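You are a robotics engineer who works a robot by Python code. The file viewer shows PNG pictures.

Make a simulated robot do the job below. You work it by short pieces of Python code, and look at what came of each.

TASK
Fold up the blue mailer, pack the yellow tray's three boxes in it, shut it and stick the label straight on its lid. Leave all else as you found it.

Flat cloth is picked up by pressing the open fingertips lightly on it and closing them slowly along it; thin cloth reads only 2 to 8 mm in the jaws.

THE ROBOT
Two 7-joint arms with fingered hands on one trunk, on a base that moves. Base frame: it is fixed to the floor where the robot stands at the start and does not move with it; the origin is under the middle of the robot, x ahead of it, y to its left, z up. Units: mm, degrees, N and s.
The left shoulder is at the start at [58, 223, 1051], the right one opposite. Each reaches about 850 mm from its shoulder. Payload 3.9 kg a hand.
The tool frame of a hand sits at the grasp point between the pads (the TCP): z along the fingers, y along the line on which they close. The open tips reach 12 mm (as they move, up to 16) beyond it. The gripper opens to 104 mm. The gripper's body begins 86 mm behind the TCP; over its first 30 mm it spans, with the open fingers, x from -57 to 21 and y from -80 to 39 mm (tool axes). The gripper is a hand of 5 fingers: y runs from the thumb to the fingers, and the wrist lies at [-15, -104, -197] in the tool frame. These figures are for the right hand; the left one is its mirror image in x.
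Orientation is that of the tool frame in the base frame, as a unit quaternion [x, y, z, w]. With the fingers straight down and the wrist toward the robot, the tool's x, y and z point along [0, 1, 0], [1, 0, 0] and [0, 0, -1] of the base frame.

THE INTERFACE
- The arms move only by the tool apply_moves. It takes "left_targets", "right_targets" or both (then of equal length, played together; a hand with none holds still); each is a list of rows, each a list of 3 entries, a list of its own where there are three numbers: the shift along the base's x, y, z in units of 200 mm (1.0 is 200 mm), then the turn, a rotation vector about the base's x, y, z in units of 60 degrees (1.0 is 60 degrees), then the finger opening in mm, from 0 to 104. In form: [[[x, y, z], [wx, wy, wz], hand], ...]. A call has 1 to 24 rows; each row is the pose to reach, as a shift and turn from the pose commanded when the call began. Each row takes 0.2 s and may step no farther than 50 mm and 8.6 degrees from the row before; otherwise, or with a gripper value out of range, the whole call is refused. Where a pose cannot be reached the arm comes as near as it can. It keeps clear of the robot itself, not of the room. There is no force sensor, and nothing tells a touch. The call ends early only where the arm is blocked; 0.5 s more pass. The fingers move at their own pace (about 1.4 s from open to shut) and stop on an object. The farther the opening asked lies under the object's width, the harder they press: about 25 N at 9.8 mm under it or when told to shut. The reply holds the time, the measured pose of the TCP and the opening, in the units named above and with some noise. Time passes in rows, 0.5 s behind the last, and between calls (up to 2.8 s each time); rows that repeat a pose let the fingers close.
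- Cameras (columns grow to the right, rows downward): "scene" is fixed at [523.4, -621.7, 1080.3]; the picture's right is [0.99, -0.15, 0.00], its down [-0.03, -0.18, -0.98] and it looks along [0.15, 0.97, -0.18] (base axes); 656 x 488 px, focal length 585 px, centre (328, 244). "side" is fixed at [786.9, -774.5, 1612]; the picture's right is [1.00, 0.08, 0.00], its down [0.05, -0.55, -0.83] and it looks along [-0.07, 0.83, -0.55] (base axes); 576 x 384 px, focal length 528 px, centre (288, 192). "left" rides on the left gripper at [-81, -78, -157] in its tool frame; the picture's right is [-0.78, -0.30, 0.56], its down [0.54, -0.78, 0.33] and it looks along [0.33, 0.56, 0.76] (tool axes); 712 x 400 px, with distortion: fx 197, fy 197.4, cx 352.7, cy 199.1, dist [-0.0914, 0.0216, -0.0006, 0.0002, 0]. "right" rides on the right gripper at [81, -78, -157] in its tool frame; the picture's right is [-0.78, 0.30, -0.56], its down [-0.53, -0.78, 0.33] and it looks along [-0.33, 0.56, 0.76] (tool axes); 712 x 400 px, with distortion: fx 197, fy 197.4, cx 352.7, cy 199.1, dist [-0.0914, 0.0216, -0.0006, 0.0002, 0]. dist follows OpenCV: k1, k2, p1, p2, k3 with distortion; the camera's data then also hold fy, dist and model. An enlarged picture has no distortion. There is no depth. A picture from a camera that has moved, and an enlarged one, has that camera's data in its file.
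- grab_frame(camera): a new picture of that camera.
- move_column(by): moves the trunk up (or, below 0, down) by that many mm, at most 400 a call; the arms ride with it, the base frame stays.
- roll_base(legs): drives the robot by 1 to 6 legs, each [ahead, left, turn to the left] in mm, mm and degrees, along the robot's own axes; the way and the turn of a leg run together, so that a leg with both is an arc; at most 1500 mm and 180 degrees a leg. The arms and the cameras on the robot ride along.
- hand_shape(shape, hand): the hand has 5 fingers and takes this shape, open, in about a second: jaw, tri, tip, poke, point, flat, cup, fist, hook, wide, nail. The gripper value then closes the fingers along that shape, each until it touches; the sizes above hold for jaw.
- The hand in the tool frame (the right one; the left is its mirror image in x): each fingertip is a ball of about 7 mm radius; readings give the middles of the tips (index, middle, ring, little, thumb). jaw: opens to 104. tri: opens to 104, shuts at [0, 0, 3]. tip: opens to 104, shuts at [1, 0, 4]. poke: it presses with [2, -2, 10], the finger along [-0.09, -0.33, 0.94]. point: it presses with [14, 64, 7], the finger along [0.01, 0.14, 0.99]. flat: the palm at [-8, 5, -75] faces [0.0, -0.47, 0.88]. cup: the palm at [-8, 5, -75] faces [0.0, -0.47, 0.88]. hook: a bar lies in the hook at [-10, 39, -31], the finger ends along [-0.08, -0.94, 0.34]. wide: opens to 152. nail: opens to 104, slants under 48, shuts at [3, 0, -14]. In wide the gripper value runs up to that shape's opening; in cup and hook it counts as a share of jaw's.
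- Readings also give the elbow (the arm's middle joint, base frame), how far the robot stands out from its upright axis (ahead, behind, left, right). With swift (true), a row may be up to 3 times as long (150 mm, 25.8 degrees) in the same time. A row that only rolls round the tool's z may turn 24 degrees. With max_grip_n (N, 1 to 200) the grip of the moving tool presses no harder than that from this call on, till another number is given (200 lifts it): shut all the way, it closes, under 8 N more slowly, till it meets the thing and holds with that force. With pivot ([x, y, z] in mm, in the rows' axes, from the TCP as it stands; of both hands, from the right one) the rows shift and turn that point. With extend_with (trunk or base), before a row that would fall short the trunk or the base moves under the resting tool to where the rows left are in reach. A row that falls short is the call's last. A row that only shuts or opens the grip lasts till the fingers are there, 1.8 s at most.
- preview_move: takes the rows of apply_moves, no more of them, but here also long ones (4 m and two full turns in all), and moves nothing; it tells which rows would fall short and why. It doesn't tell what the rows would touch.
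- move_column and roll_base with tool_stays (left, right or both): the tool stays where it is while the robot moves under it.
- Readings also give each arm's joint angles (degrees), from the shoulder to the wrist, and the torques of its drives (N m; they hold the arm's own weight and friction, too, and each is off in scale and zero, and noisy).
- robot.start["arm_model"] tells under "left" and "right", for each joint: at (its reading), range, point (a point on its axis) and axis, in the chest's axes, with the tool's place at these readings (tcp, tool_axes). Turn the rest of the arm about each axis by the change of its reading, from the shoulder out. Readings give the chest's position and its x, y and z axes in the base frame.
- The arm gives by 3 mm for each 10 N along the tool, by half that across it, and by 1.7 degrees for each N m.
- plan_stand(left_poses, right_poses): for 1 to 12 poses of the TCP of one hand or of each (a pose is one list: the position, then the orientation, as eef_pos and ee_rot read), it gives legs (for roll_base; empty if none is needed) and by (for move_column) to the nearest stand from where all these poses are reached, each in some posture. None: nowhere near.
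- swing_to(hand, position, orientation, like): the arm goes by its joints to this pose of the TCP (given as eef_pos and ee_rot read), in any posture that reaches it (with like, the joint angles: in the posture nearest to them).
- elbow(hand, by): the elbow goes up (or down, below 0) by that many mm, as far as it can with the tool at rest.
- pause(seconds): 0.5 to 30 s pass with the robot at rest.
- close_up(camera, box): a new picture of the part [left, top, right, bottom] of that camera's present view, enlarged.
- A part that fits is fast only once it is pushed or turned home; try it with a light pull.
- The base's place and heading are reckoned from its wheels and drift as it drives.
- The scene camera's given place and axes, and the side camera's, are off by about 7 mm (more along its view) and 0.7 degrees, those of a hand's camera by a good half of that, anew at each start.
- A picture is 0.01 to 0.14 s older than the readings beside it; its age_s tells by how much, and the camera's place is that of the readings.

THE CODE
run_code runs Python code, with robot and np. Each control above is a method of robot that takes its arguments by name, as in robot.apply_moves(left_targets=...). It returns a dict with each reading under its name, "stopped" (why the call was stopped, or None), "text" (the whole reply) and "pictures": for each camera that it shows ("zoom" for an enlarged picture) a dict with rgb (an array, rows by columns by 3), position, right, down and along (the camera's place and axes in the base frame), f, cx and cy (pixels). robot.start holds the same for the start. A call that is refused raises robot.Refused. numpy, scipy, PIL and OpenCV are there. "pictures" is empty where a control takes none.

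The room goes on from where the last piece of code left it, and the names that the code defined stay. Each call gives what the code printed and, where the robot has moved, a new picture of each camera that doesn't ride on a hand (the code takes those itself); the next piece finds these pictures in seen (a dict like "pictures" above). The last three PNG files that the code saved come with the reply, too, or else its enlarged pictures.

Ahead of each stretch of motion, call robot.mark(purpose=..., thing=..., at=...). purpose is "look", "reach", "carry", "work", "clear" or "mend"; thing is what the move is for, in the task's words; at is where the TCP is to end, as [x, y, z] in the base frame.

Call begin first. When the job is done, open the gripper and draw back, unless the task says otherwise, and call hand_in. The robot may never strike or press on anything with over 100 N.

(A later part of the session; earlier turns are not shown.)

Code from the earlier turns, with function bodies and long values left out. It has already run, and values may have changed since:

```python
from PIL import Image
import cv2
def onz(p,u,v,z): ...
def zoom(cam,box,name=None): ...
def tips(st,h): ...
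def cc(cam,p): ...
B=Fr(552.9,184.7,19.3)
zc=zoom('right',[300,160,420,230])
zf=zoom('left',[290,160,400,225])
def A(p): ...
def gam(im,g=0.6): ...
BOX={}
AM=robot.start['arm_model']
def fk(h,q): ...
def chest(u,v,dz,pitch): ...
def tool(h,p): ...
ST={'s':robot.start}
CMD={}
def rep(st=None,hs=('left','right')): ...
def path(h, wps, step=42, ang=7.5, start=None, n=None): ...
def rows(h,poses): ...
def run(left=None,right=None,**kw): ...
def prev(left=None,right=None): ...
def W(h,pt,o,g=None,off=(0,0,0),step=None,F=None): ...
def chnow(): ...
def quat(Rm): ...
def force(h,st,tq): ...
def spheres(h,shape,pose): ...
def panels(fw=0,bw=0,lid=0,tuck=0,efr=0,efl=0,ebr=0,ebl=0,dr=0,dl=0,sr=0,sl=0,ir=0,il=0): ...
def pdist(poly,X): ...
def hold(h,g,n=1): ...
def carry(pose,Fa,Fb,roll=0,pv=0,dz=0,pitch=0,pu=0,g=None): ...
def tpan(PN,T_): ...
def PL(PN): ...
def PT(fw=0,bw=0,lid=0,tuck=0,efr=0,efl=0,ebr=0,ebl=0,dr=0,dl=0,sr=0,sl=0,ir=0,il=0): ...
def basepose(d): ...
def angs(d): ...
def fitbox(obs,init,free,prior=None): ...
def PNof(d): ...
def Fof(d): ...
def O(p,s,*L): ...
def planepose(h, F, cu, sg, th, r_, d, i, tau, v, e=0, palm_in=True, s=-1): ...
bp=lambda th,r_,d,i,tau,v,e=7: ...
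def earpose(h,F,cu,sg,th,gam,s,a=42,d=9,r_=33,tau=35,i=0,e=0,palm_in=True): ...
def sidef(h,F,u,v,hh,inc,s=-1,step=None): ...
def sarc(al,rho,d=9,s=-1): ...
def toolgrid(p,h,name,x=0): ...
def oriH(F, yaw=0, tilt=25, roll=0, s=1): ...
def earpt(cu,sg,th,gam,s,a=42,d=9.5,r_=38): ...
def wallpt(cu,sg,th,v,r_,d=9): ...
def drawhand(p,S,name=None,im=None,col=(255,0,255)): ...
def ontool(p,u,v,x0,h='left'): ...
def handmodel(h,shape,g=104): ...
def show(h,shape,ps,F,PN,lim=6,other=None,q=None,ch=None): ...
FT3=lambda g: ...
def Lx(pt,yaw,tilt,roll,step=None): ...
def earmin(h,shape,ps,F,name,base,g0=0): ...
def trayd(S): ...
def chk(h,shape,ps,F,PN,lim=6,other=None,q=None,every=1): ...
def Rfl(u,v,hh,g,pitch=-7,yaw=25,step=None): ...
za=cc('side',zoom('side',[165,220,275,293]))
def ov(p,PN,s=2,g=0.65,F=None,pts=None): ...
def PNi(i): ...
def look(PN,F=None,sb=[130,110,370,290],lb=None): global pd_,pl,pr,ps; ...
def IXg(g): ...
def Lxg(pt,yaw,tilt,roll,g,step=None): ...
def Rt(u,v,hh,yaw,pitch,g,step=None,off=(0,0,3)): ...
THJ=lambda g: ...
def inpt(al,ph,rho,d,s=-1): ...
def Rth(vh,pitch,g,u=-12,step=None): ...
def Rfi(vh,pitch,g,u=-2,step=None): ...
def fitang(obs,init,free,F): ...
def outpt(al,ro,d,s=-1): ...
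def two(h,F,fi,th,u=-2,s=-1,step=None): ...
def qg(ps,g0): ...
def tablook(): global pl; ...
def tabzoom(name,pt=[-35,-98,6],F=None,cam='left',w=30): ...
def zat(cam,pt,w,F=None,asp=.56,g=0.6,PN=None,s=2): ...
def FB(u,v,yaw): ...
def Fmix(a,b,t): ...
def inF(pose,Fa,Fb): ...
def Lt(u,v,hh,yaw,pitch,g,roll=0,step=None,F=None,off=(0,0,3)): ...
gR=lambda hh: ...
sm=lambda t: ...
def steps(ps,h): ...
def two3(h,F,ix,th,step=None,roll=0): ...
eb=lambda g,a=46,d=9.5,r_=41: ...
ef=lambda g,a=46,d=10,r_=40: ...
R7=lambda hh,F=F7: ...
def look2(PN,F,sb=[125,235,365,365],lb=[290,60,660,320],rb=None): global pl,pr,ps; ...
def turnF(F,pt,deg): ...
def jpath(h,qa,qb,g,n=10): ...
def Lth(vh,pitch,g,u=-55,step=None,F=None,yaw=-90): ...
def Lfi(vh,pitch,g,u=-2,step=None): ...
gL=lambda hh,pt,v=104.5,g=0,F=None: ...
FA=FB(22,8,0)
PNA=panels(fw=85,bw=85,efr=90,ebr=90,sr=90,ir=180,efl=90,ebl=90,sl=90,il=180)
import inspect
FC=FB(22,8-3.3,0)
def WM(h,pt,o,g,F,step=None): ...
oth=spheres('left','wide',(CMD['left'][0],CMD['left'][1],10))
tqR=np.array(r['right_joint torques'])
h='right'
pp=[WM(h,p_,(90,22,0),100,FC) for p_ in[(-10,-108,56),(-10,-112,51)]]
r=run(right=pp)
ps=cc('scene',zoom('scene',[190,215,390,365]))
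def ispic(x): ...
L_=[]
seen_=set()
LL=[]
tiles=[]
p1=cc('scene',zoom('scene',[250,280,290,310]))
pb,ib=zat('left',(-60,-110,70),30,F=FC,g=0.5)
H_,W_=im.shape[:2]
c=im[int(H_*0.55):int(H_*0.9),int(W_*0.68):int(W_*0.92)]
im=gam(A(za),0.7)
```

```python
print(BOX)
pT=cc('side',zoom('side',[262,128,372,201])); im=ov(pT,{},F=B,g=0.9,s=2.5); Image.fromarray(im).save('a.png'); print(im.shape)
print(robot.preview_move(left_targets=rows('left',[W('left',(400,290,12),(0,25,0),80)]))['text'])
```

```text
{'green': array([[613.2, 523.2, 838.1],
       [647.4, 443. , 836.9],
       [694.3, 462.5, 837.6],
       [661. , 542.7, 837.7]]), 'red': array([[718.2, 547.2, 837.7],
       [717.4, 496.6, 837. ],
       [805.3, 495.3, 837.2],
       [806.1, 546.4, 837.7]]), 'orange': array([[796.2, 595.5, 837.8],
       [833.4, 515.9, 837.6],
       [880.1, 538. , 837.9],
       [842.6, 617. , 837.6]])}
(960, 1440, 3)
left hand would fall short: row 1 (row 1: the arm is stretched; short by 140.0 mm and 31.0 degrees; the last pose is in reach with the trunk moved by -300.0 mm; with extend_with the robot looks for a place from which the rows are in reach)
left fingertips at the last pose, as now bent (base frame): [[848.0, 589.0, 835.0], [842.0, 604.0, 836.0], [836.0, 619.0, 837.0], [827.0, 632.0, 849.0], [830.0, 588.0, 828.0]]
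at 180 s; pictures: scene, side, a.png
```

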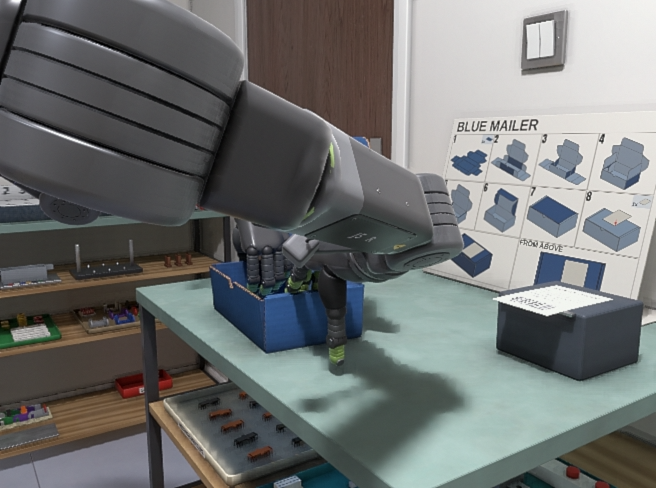

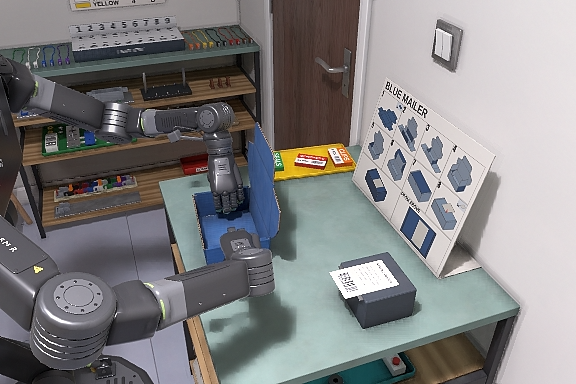

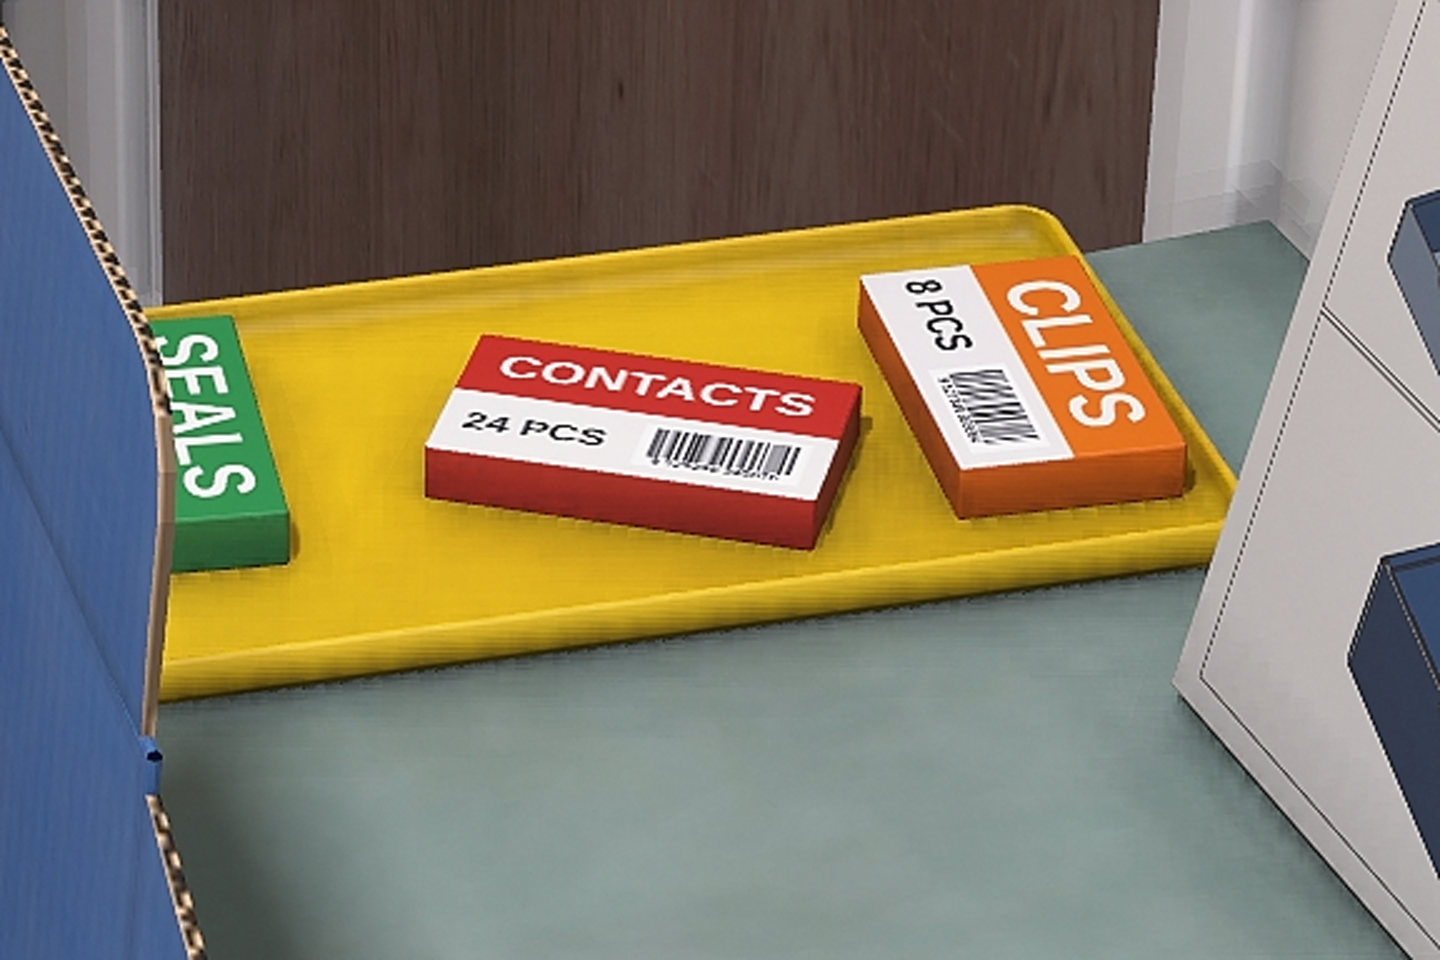

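```python
def px(p,u,v,h,s=2.5): return B.l(onz(p,(u+0.5)/s-0.5,(v+0.5)/s-0.5,820+h))
K={'green':[(233,316),(289,511)],'red':[(482,335),(426,448),(814,501),(863,385)],'orange':[(861,276),(960,469),(1186,445),(1077,256)]}
for k,v in K.items():
    Q=np.array([px(pT,*x,17.6) for x in v]); print(k,Q.round(1).tolist(),Q.mean(0).round(1),[np.linalg.norm(Q[i]-Q[i-1]).round(1) for i in range(len(Q))],[np.degrees(np.arctan2(*(Q[i]-Q[i-1])[1::-1])).round(1) for i in range(len(Q))])
print('old',{k:B.l(v).mean(0).round(1).tolist() for k,v in BOX.items()})
print('rim',[px(pT,*x,11).round(0).tolist() for x in[(160,662),(1225,522),(1235,490),(1050,212),(1010,207),(160,308)]])
print('table',[px(pT,*x,0).round(0).tolist() for x in[(1272,221),(1090,250),(1180,700),(1410,955)]])
print(ST['s']['chest position'],ST['s']['chest axes'],B.l(np.array(ST['s']['chest position'])))
print([k for k in ST['s'].keys()])
print(robot.start['chest position'],robot.start['chest axes'])
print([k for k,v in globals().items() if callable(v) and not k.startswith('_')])
```

```text
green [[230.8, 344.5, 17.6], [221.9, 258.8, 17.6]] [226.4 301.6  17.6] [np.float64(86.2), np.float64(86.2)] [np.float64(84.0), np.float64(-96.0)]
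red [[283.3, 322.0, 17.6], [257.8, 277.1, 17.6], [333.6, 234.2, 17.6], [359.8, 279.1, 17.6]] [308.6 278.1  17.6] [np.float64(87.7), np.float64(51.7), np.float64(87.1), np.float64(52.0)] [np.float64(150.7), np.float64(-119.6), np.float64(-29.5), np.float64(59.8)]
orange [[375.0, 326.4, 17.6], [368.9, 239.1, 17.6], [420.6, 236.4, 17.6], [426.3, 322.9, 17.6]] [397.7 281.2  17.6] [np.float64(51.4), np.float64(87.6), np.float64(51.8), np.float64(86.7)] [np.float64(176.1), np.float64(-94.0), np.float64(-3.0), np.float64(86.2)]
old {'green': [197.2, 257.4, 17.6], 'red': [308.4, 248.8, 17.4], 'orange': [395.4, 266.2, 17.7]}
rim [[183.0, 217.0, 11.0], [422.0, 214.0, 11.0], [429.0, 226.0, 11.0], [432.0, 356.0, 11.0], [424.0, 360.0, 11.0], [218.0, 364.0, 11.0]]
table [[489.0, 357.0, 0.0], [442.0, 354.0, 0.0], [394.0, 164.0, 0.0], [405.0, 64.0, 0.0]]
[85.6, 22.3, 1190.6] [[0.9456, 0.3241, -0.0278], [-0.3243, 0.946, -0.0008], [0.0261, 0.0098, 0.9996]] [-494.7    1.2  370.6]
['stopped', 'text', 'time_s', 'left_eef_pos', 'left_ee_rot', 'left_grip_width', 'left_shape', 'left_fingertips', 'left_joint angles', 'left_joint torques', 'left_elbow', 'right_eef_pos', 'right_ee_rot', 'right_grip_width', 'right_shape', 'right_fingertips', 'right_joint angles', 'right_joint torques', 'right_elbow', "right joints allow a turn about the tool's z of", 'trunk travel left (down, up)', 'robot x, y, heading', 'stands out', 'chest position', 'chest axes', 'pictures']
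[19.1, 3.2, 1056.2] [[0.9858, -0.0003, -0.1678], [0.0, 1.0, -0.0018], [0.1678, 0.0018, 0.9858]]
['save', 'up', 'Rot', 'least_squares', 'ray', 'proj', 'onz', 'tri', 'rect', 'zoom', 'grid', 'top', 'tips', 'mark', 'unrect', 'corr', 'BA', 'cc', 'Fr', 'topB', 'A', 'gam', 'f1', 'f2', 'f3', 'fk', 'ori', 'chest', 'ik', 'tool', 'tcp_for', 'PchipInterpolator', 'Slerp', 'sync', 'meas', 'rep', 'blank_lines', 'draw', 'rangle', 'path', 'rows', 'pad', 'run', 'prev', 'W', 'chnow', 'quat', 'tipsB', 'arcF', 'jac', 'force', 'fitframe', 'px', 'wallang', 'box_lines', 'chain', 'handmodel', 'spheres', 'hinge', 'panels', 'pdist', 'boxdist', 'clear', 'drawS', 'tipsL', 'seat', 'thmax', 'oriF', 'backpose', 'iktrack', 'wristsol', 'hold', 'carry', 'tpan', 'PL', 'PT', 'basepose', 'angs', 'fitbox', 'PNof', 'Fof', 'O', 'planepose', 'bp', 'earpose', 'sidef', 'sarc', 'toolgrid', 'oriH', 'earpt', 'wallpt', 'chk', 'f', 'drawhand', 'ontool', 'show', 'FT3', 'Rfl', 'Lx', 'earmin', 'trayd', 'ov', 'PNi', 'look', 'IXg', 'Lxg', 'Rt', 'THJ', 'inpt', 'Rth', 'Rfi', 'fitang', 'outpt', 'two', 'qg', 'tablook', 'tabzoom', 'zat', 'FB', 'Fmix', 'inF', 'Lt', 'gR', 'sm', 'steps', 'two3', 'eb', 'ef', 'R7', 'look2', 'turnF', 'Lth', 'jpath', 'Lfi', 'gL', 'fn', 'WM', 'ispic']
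at 180 s; pictures: none, as the robot has not moved
```

```python
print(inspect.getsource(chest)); 
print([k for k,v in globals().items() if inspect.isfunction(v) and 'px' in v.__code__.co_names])
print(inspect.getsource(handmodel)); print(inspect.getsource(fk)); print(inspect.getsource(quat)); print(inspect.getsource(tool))
print(ST['s']['stands out'],ST['s']['robot x, y, heading'],ST['s']['trunk travel left (down, up)'])
for nm,w in(('green',W('left',(201,304,11),(-6,0,0),80)),('red60',W('left',(309,278,11),(60,0,0),80)),('red-120',W('left',(309,278,11),(-120,0,0),80)),('redlong',W('left',(309,278,11),(-29.5,0,0),80)),('orange',W('left',(398,281,11),(-4,3,0),80))):
    print(nm,robot.preview_move(left_targets=rows('left',[w]))['text'].split('\n')[0])
    print('   ',robot.plan_stand(left_poses=[list(w[0])+list(quat(w[1]))])['text'][:300])
```

```text
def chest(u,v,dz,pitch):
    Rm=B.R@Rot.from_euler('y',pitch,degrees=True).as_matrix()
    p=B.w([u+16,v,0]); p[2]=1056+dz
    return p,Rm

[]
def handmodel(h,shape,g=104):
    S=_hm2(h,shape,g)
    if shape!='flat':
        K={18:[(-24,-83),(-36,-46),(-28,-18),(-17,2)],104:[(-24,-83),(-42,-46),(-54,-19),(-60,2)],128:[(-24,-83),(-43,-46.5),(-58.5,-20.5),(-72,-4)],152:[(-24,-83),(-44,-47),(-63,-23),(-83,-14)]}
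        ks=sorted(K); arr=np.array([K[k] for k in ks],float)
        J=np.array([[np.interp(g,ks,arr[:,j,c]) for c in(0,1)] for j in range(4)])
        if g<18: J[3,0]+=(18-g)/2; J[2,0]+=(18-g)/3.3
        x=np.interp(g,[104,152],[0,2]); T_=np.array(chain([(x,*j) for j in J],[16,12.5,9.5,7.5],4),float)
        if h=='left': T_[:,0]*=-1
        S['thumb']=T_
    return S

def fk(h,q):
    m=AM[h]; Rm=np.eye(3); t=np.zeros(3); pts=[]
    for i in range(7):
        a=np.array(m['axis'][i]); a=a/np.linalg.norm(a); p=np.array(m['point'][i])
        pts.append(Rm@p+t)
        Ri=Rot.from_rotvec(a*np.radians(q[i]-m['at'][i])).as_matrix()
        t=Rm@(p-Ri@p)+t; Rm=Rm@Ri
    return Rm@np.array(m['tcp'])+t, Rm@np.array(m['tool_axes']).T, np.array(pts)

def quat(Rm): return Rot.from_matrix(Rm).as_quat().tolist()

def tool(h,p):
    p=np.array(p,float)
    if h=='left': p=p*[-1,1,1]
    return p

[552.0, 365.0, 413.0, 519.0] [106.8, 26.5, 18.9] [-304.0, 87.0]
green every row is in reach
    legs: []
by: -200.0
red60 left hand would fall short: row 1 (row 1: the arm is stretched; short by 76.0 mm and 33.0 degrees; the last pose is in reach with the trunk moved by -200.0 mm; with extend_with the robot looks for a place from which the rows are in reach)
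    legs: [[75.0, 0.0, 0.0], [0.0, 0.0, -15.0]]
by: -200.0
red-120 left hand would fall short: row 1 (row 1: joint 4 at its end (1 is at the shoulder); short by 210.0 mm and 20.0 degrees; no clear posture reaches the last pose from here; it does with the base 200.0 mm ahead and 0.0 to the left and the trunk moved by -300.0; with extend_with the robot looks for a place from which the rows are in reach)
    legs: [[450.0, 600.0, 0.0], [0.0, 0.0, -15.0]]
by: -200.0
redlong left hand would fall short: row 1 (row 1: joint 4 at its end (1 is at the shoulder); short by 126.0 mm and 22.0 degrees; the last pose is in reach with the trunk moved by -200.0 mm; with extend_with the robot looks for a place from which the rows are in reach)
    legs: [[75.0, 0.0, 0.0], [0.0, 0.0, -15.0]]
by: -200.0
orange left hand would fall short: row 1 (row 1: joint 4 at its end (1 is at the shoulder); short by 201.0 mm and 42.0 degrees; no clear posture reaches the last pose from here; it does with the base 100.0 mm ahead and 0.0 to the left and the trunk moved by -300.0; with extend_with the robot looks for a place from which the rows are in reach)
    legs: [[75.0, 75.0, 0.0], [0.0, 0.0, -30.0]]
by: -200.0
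at 180 s; pictures: scene, side
```

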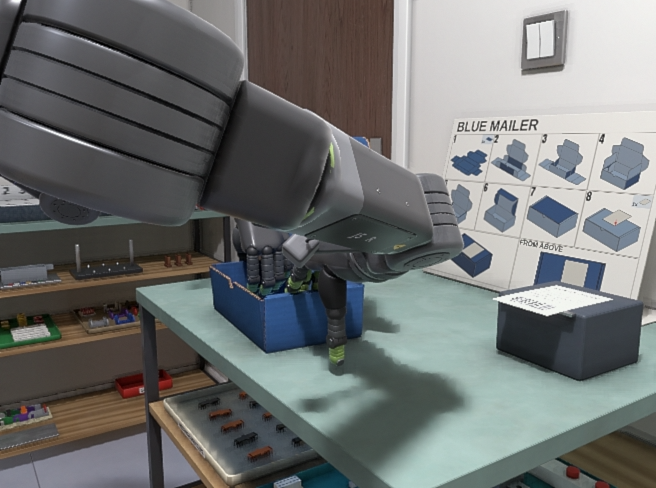

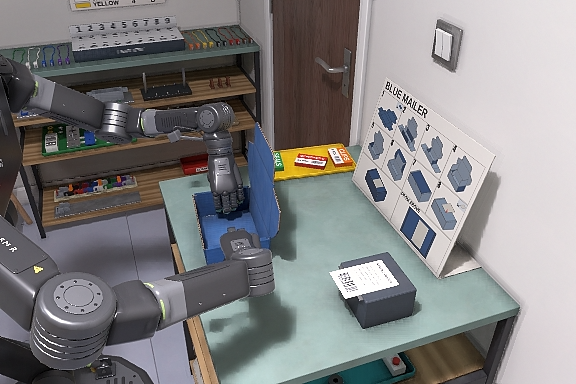

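```python
import re
x,Rm,pts=fk('left',np.array([0,0,0,2,0,0,0.])); print(pts.round(0), np.linalg.norm(pts[5]-pts[1]))
p_,Rc=chnow(); print('shoulder',B.l(p_+Rc@pts[1]))
for u in(200,230,260,280,300,320,340,360,380):
    w=W('left',(u,281,11),(-4,3,0),80)
    t=robot.preview_move(left_targets=rows('left',[w]))['text'].split('\n')[0]
    print(u,re.sub(r'; with extend_with.*','',t)[-150:])
for g in(70,104,128,152):
    S=handmodel('left','wide',g); print(g,{k:v[-1,:3].round(0).tolist() for k,v in S.items() if k in('index','middle','ring','little','thumb')})
```

```text
[[  38.  152.    1.]
 [  38.  221.    1.]
 [  39.  221.  -97.]
 [  59.  222. -327.]
 [  43.  222. -424.]
 [  50.  222. -630.]
 [  52.  222. -685.]] 630.6194553725834
shoulder [-454.8  222.1  370.1]
200 every row is in reach
230 every row is in reach
260 every row is in reach
280 nd would fall short: row 1 (row 1: the arm is stretched; short by 32.0 mm and 9.0 degrees; the last pose is in reach with the trunk moved by -150.0 mm
300 ow 1 (row 1: joint 4 at its end (1 is at the shoulder); short by 63.0 mm and 16.0 degrees; the last pose is in reach with the trunk moved by -200.0 mm
320 d would fall short: row 1 (row 1: the arm is stretched; short by 93.0 mm and 23.0 degrees; the last pose is in reach with the trunk moved by -250.0 mm
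340  would fall short: row 1 (row 1: the arm is stretched; short by 122.0 mm and 29.0 degrees; the last pose is in reach with the trunk moved by -200.0 mm
360  would fall short: row 1 (row 1: the arm is stretched; short by 149.0 mm and 34.0 degrees; the last pose is in reach with the trunk moved by -250.0 mm
380  would fall short: row 1 (row 1: the arm is stretched; short by 177.0 mm and 38.0 degrees; the last pose is in reach with the trunk moved by -300.0 mm
70 {'index': [-6.0, 42.0, 3.0], 'middle': [11.0, 42.0, 3.0], 'ring': [28.0, 42.0, 0.0], 'little': [43.0, 42.0, -16.0], 'thumb': [-0.0, -43.0, 2.0]}
104 {'index': [-6.0, 59.0, 3.0], 'middle': [11.0, 59.0, 3.0], 'ring': [28.0, 59.0, 0.0], 'little': [43.0, 57.0, -19.0], 'thumb': [-0.0, -60.0, 2.0]}
128 {'index': [-6.0, 71.0, -3.0], 'middle': [11.0, 71.0, -3.0], 'ring': [28.0, 71.0, -6.0], 'little': [44.0, 66.0, -25.0], 'thumb': [-1.0, -72.0, -4.0]}
152 {'index': [-6.0, 82.0, -13.0], 'middle': [11.0, 82.0, -13.0], 'ring': [28.0, 82.0, -16.0], 'little': [44.0, 76.0, -35.0], 'thumb': [-2.0, -83.0, -14.0]}
at 180 s; pictures: scene, side
```

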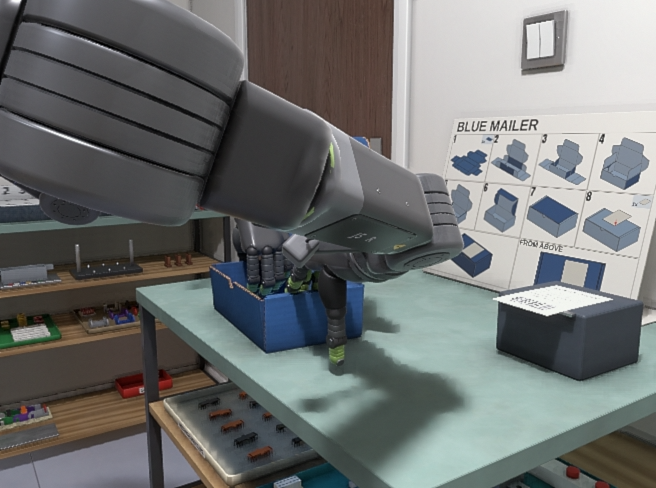

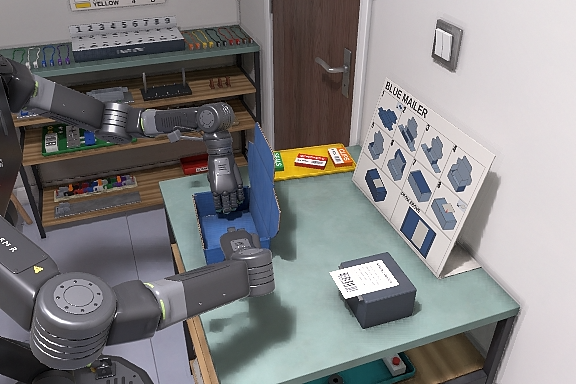

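```python
h='right'
pp=[WM(h,(-9,-99,61),(90,15,0),86,FC),WM(h,(-8,-96,60),(90,8,0),70,FC),WM(h,(-7,-95,58),(90,1,0),54,FC),WM(h,(-6,-95,56),(90,-5,0),38,FC),WM(h,(-6,-95,55),(90,-6,0),22,FC),
    W(h,(-17,-107,59),(90,-6,0),8,F=FC),W(h,(-17,-107,59),(90,-6,0),0,F=FC),W(h,(-17,-108,52),(90,-6,0),0,F=FC)]
chk(h,'jaw',pp[:6],FC,PNA,6,oth); print(steps(pp,h))
robot.mark(purpose='reach',thing="mailer's right wall (hold it)",at=pp[-1][0].round(0).tolist())
r=run(right=pp,max_grip_n=25); rep(r,['left'])
print(FC.l(tips(r,'right')).round(1).tolist(),FC.l(tips(r,'left')).round(1).tolist())
ps=cc('scene',zoom('scene',[150,150,430,358])); Image.fromarray(ov(ps,PNA,F=FC,g=0.65)).save('a.png')
```

```text
0  tcp [ -20. -149.   52.] idx [-26. -99.  62.] thb [ -20. -197.   37.] q [ 49.  40. -50.  81. 105. -71. -68.] 0.0 el [-257. -425.  205.] ['index-efr:-3', 'index-outr:-1', 'index-inr:-7', 'middle-efr:-1', 'middle-outr:-1', 'middle-inr:-7', 'ring-ebr:1', 'ring-outr:-2', 'ring-inr:-8', 'little-outr:2', 'little-inr:2']
1  tcp [ -19. -138.   58.] idx [-25. -96.  61.] thb [ -19. -181.   50.] q [ 56.  40. -57.  84. 101. -70. -61.] 0.0 el [-240. -423.  225.] ['index-efr:1', 'index-outr:3', 'index-inr:-3', 'middle-efr:2', 'middle-outr:3', 'middle-inr:-3', 'ring-ebr:3', 'ring-outr:2', 'ring-inr:-4', 'little-outr:3', 'little-inr:0']
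2  tcp [ -18. -129.   61.] idx [-24. -95.  58.] thb [ -18. -164.   59.] q [ 62.  39. -65.  86.  97. -69. -54.] 0.0 el [-222. -416.  247.] ['index-efr:2', 'index-outr:4', 'index-inr:-2', 'middle-efr:2', 'middle-outr:4', 'middle-inr:-2', 'ring-ebr:3', 'ring-outr:4', 'ring-inr:-2', 'little-outr:5', 'little-inr:0']
3  tcp [ -17. -121.   62.] idx [-23. -95.  56.] thb [ -17. -148.   63.] q [ 68.  37. -72.  86.  94. -70. -48.] 0.0 el [-205. -406.  264.] ['index-efr:2', 'index-outr:4', 'index-inr:-2', 'middle-efr:3', 'middle-outr:4', 'middle-inr:-2', 'ring-ebr:3', 'ring-outr:4', 'ring-inr:-2', 'little-inr:1']
4  tcp [ -17. -113.   61.] idx [-23. -94.  55.] thb [ -17. -132.   61.] q [ 68.  35. -73.  86.  93. -70. -47.] 0.0 el [-201. -399.  265.] ['index-efr:2', 'index-outr:4', 'index-inr:-2', 'middle-efr:3', 'middle-outr:4', 'middle-inr:-2', 'ring-ebr:3', 'ring-outr:4', 'ring-inr:-2', 'little-inr:2']
5  tcp [ -17. -107.   59.] idx [-23. -95.  54.] thb [ -17. -119.   58.] q [ 68.  35. -73.  85.  93. -69. -46.] 0.0 el [-199. -395.  264.] ['index-efr:1', 'index-outr:3', 'index-inr:-3', 'middle-efr:2', 'middle-outr:3', 'middle-inr:-3', 'ring-ebr:1', 'ring-outr:3', 'ring-inr:-3', 'little-inr:2', 'thumb-efr:5', 'thumb-outr:3']
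(np.float64(25.907126261640748), np.float64(7.000000000000001))
rows 8
right tcp [   4.6 -101.1   58.7] err [-0.4  2.2  6.7] rot [ 0.2 -0.4  0.4] grip 3.1 q [88, 35, -103, 86, 112, -52, -51] elb [-178. -399.  348.]
left tcp [ 13.7 104.2  25.1] err [ 3.3 -6.   5.5] rot [-0.3 -0.5  0.1] grip 13.4 q [50, 22, -45, 82, 65, -90, -49] elb [-212.  332.  175.]
[[-21.9, -101.2, 54.0], [-7.6, -100.3, 54.9], [10.6, -100.1, 57.4], [26.4, -100.2, 70.7], [-17.5, -118.6, 57.6]] [[-14.6, 90.0, 20.6], [2.4, 88.8, 21.5], [18.8, 89.2, 22.8], [32.8, 85.1, 35.2], [-8.3, 108.4, 26.0]]
at 183 s; pictures: scene, side, a.png
```

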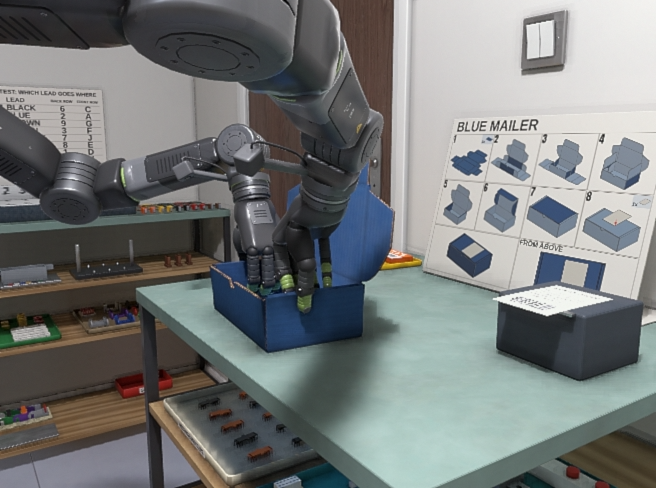

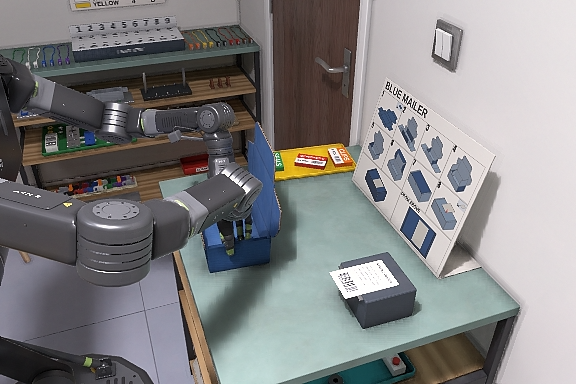

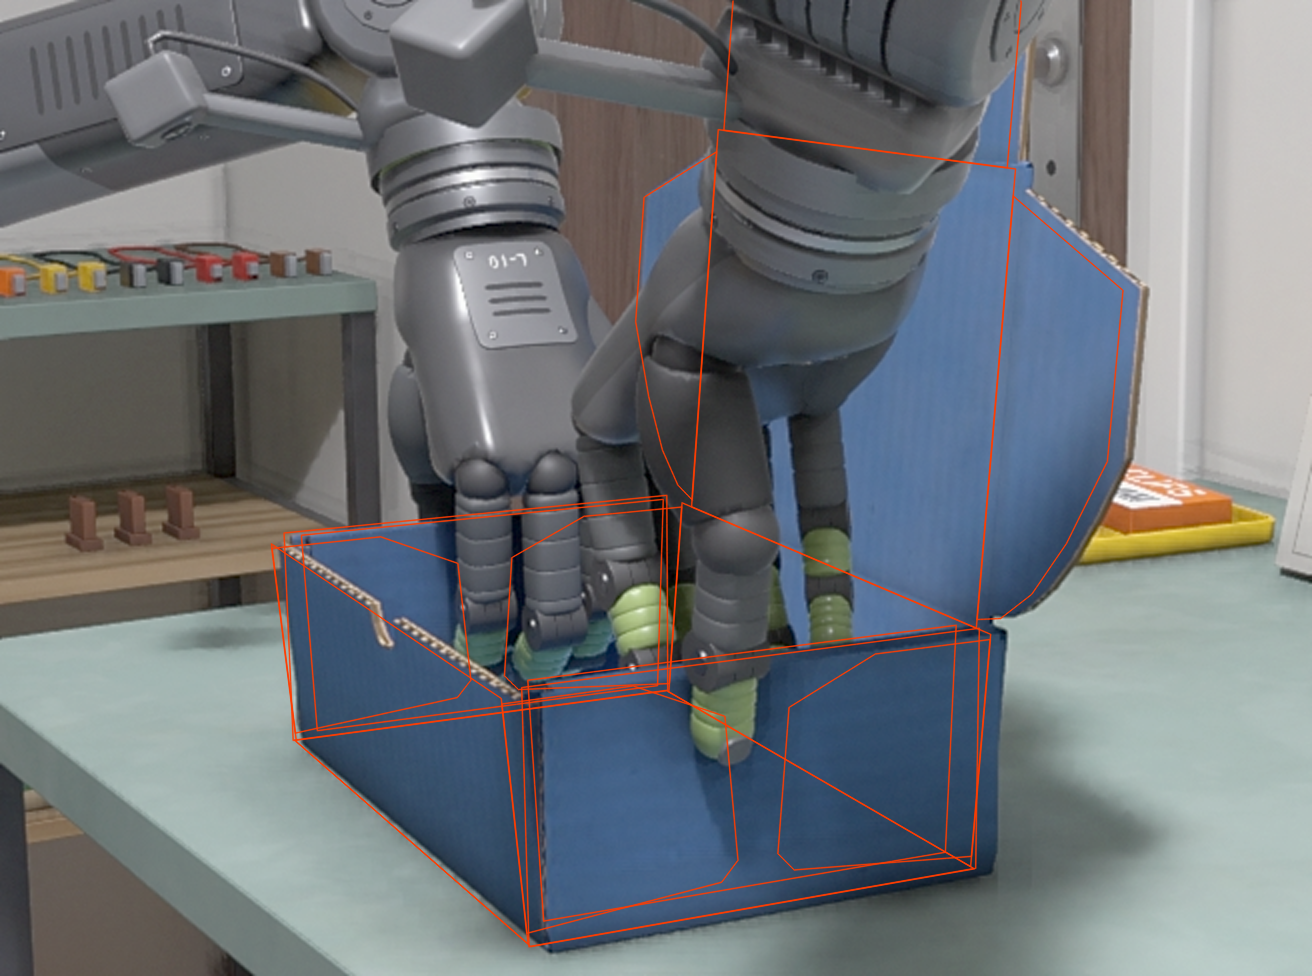

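```python
D0=dict(u=25,v=2,h=0,yaw=0,pitch=0,roll=0,fw=85,bw=85,lid=0,tuck=0,efr=90,efl=90,ebr=90,ebl=90,dr=0,dl=0,sr=90,sl=90,ir=180,il=180)
obs=O(ps,2,(553,951,'outr',(-67.5,-107.5,0)),(994,873,'outr',(67.5,-107.5,0)),(301,741,'front',(-67,105.5,0)),(286,548,'front',(-134.5,105.5,1.5)),(541,690,'outr',(-68,-177.5,0.5)),(1146,283,'dustr',(237,-156,1.5)),(1138,462,'dustr',(192,-156,1.5)),(1033,166,'lid',(264.5,-97.5,1.5)))
d=fitbox(obs,D0,['u','v','yaw','fw','bw','lid'],prior={'v':0.5})
FD=FB(26.5,1.5,0); 
AN=dict(angs(D0)); PND=panels(**AN)
pl=cc('left',zoom('left',[150,0,500,260])); Image.fromarray(ov(pl,PND,F=FD,g=0.6)).save('a.png')
pr=cc('right',zoom('right',[230,0,580,260])); Image.fromarray(ov(pr,PND,F=FD,g=0.6)).save('b.png')
Image.fromarray(ov(ps,PND,F=FD,g=0.65)).save('c.png')
```

```text
{'u': 25.1, 'v': 1.1, 'yaw': 0.5, 'fw': 86.4, 'bw': 80.9, 'lid': 6.0} res [0.6 1.  1.  1.4 0.6 2.  0.6 0.9]
at 183 s; pictures: a.png, b.png, c.png
```

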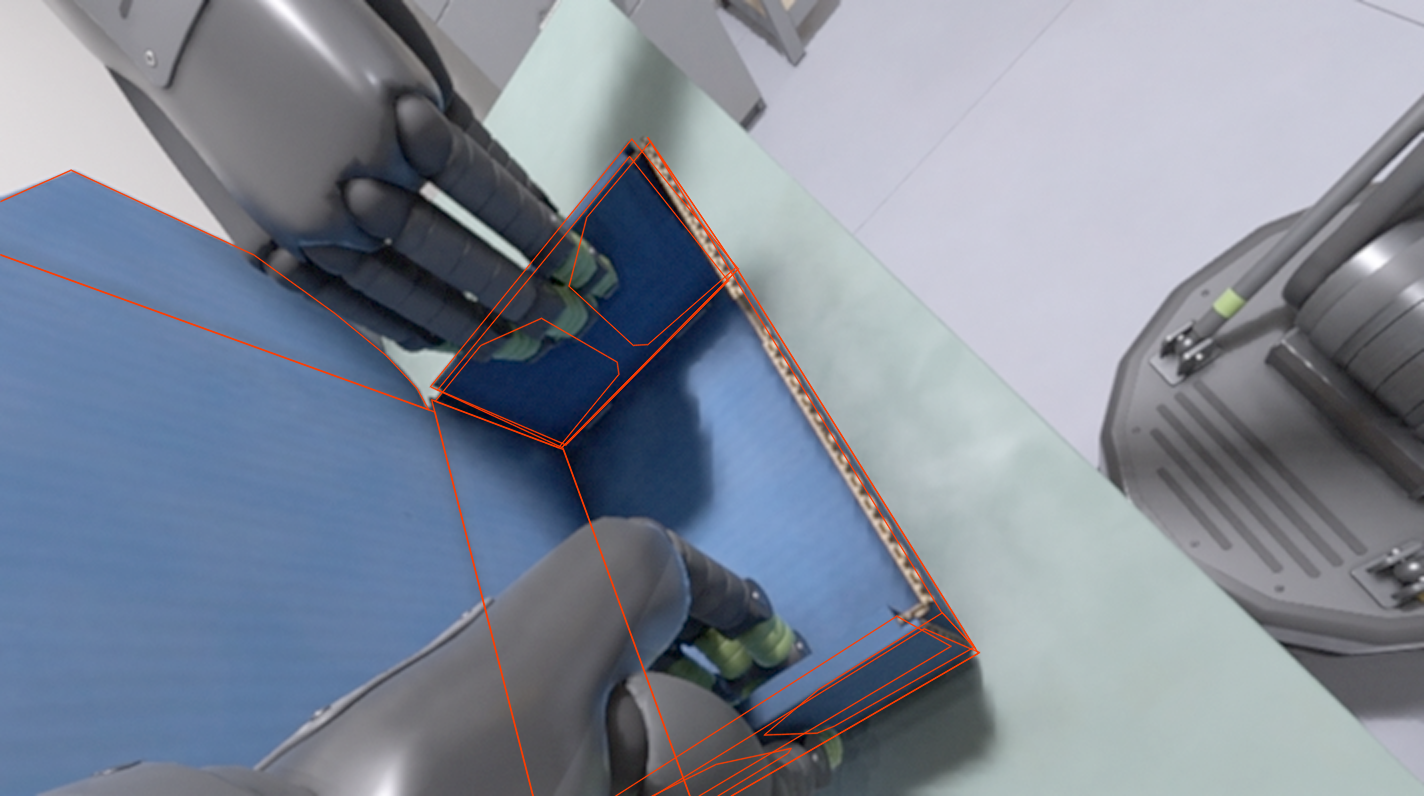

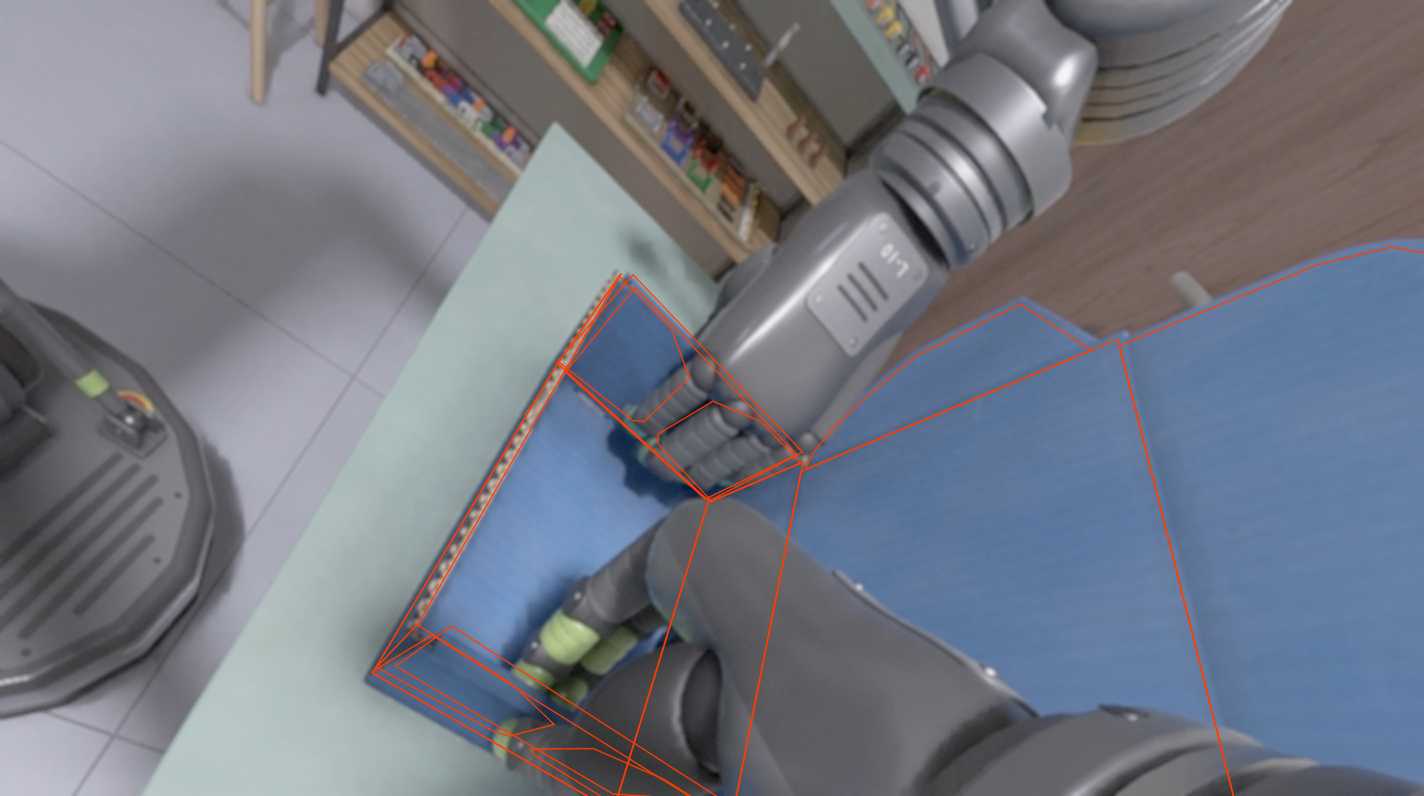

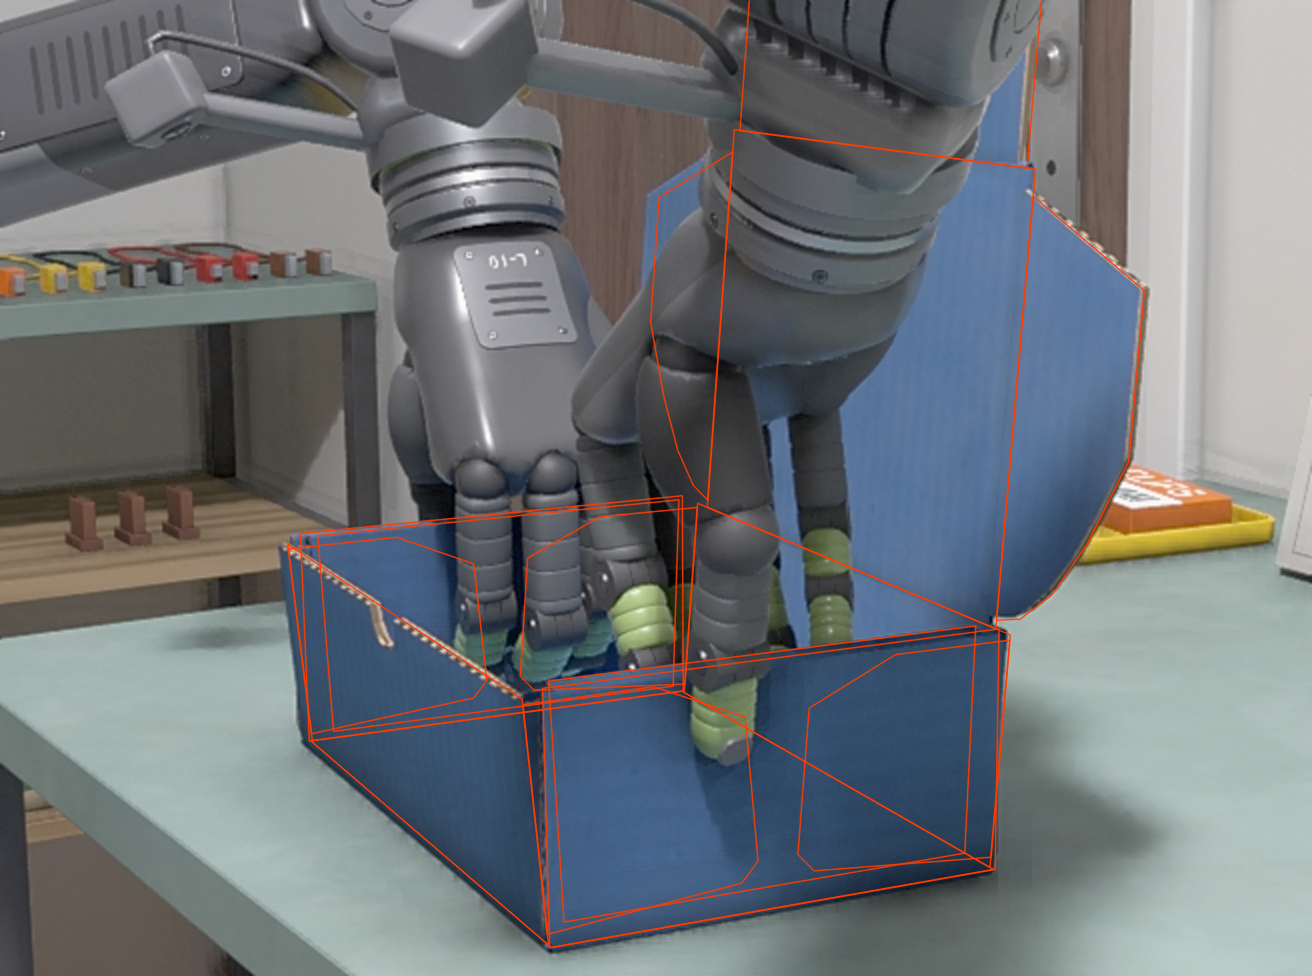

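```python
FD=FB(25.5,0.5,0.5)
IX=lambda g:(6,g/2+7.3,3.5)
def flappt(s,an,r,a,d=9):
    return (PT(**an)['dustl' if s>0 else 'dustr']@[134.5+r,s*(97.5+a),1.5-d,1])[:3]
def flapmin(h,shape,pose,F,an,s,g0=0):
    S=spheres(h,shape,pose); X=np.vstack(list(S.values())); nm=sum([[f'{k}{i}' for i in range(len(v))] for k,v in S.items()],[]); Q=F.l(X[:,:3]); last=None
    for g in np.arange(g0,180,1.):
        d=pdist(panels(**{**an,('dl' if s>0 else 'dr'):g})['dustl' if s>0 else 'dustr'],Q)-X[:,3]-1.0
        if d.min()>0: return g,last
        last=nm[d.argmin()]
    return 999,last
def sweeppose(h,F,an,ph,psi,r=66,a=45,d=9,pit=22,g=60,dh=0,step=None):
    s=1 if h=='left' else -1
    return W(h,flappt(s,{**an,('dl' if s>0 else 'dr'):ph},r,a,d)+[0,0,dh],(-s*psi,pit,0),g,IX(g),F=F,step=step)
h='left'
p0=hold(h,26)
wp=[W(h,(-12,84,58),(-90,-7,0),44,FT3(44),F=FD),W(h,(-10,92,96),(-89,3,0),60,FT3(60),F=FD),W(h,(8,150,122),(-86,14,0),60,IX(60),F=FD),W(h,(55,183,132),(-82,22,0),60,IX(60),F=FD),W(h,(92,176,134),(-80,22,0),60,IX(60),F=FD),sweeppose(h,FD,AN,0,78,d=19,a=49)]
PA=p0+qg(path(h,wp,start=p0[-1],step=36),26)
PS=[sweeppose(h,FD,AN,ph,psi,dh=-ph*0.03) for ph,psi in[(5,73),(20,66),(36,59),(52,52),(68,45),(83,39),(96,35)]]
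othR=spheres('right','jaw',(CMD['right'][0],CMD['right'][1],6))
q=chk(h,'wide',PA,FD,PND,8,othR)
for p_ in PS:
    print(flapmin(h,'wide',p_,FD,AN,1),end=' '); q=show(h,'wide',p_,FD,{k:v for k,v in PND.items() if k!='dustl'},10,othR,q)
print(steps(PA+PS,h)); prev(left=PA+PS)
```

```text
0  tcp [-14. 110.  20.] idx [-20.  91.  11.] thb [-14. 131.  23.] q [ 67.  32. -76.  82.  86. -71. -45.] 0.0 el [-190.  376.  256.] ['index-floor:0', 'index-efl:6', 'index-outl:8', 'index-inl:2', 'index-table:3', 'middle-floor:0', 'middle-efl:7', 'middle-inl:2', 'middle-table:3', 'ring-floor:3', 'ring-ebl:7', 'ring-inl:3', 'ring-table:6']
1  tcp [-22. 112.  56.] idx [-28.  85.  48.] thb [-22. 139.  58.] q [ 69.  37. -74.  87.  92. -70. -45.] 0.0 el [-199.  399.  270.] ['index-inl:8', 'middle-inl:8']
2  tcp [-23. 119.  85.] idx [-28.  85.  80.] thb [-23. 153.  84.] q [ 67.  40. -69.  89.  97. -69. -48.] 0.0 el [-213.  417.  269.] []
3  tcp [-20. 137. 103.] idx [-25.  99. 102.] thb [-21. 174.  97.] q [ 63.  44. -61.  89. 102. -70. -53.] 0.0 el [-231.  432.  259.] []
4  tcp [ -2. 169. 113.] idx [ -6. 131. 116.] thb [ -4. 206. 104.] q [ 58.  45. -53.  83. 106. -73. -60.] 0.0 el [-243.  439.  249.] []
5  tcp [ 21. 198. 118.] idx [ 18. 161. 125.] thb [ 18. 234. 106.] q [ 56.  44. -45.  75. 109. -77. -67.] 0.0 el [-245.  435.  239.] []
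6  tcp [ 51. 219. 121.] idx [ 50. 182. 131.] thb [ 47. 253. 105.] q [ 56.  40. -39.  63. 110. -80. -74.] 0.0 el [-234.  419.  233.] []
7  tcp [ 89. 214. 123.] idx [ 89. 178. 134.] thb [ 83. 248. 107.] q [ 61.  34. -39.  51. 107. -82. -77.] 0.0 el [-205.  390.  243.] []
8  tcp [ 96. 183. 122.] idx [ 98. 146. 133.] thb [ 89. 217. 106.] q [ 60.  32. -38.  55. 104. -78. -72.] 0.0 el [-203.  379.  234.] ['index-dustl:4']
(np.float64(12.0), 'index4') tcp [ 79. 179. 123.] idx [ 84. 143. 134.] thb [ 69. 212. 107.] q [ 54.  36. -35.  68. 101. -72. -63.] 0.0 el [-228.  400.  215.] []
(np.float64(26.0), 'index4') tcp [ 63. 178. 124.] idx [ 72. 143. 135.] thb [ 49. 210. 108.] q [ 47.  39. -32.  80.  96. -65. -52.] 0.0 el [-256.  418.  201.] []
(np.float64(41.0), 'index5') tcp [ 46. 173. 124.] idx [ 60. 139. 135.] thb [ 28. 203. 108.] q [ 42.  43. -32.  90.  89. -57. -39.] 0.0 el [-280.  435.  194.] []
(np.float64(56.0), 'index5') tcp [ 31. 164. 125.] idx [ 49. 132. 136.] thb [ 10. 191. 109.] q [ 40.  47. -36. 100.  81. -49. -24.] 0.0 el [-297.  453.  202.] []
(np.float64(0.0), None) tcp [ 19. 152. 125.] idx [ 41. 123. 136.] thb [ -5. 177. 109.] q [ 42.  52. -44. 107.  68. -42.  -4.] 0.0 el [-303.  468.  219.] []
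(np.float64(0.0), None) tcp [ 11. 139. 125.] idx [ 35. 112. 136.] thb [-16. 161. 109.] q [ 43.  52. -48. 113.  53. -43.  14.] 0.0 el [-302.  468.  221.] []
(np.float64(0.0), None) tcp [  7. 127. 125.] idx [ 33. 102. 136.] thb [-21. 147. 109.] q [ 45.  51. -52. 116.  42. -45.  26.] 0.0 el [-295.  465.  222.] []
(np.float64(38.3447709439275), np.float64(7.0000000000000115))
rows 16 every row is in reach
left fingertips at the last pose, as now bent (base frame): [[550.0, 308.0, 947.0], [555.0, 324.0, 948.0], [559.0, 339.0, 949.0], [559.0, 355.0, 962.0], [534.0, 318.0, 941.0]]
at 183 s; pictures: scene, side
```

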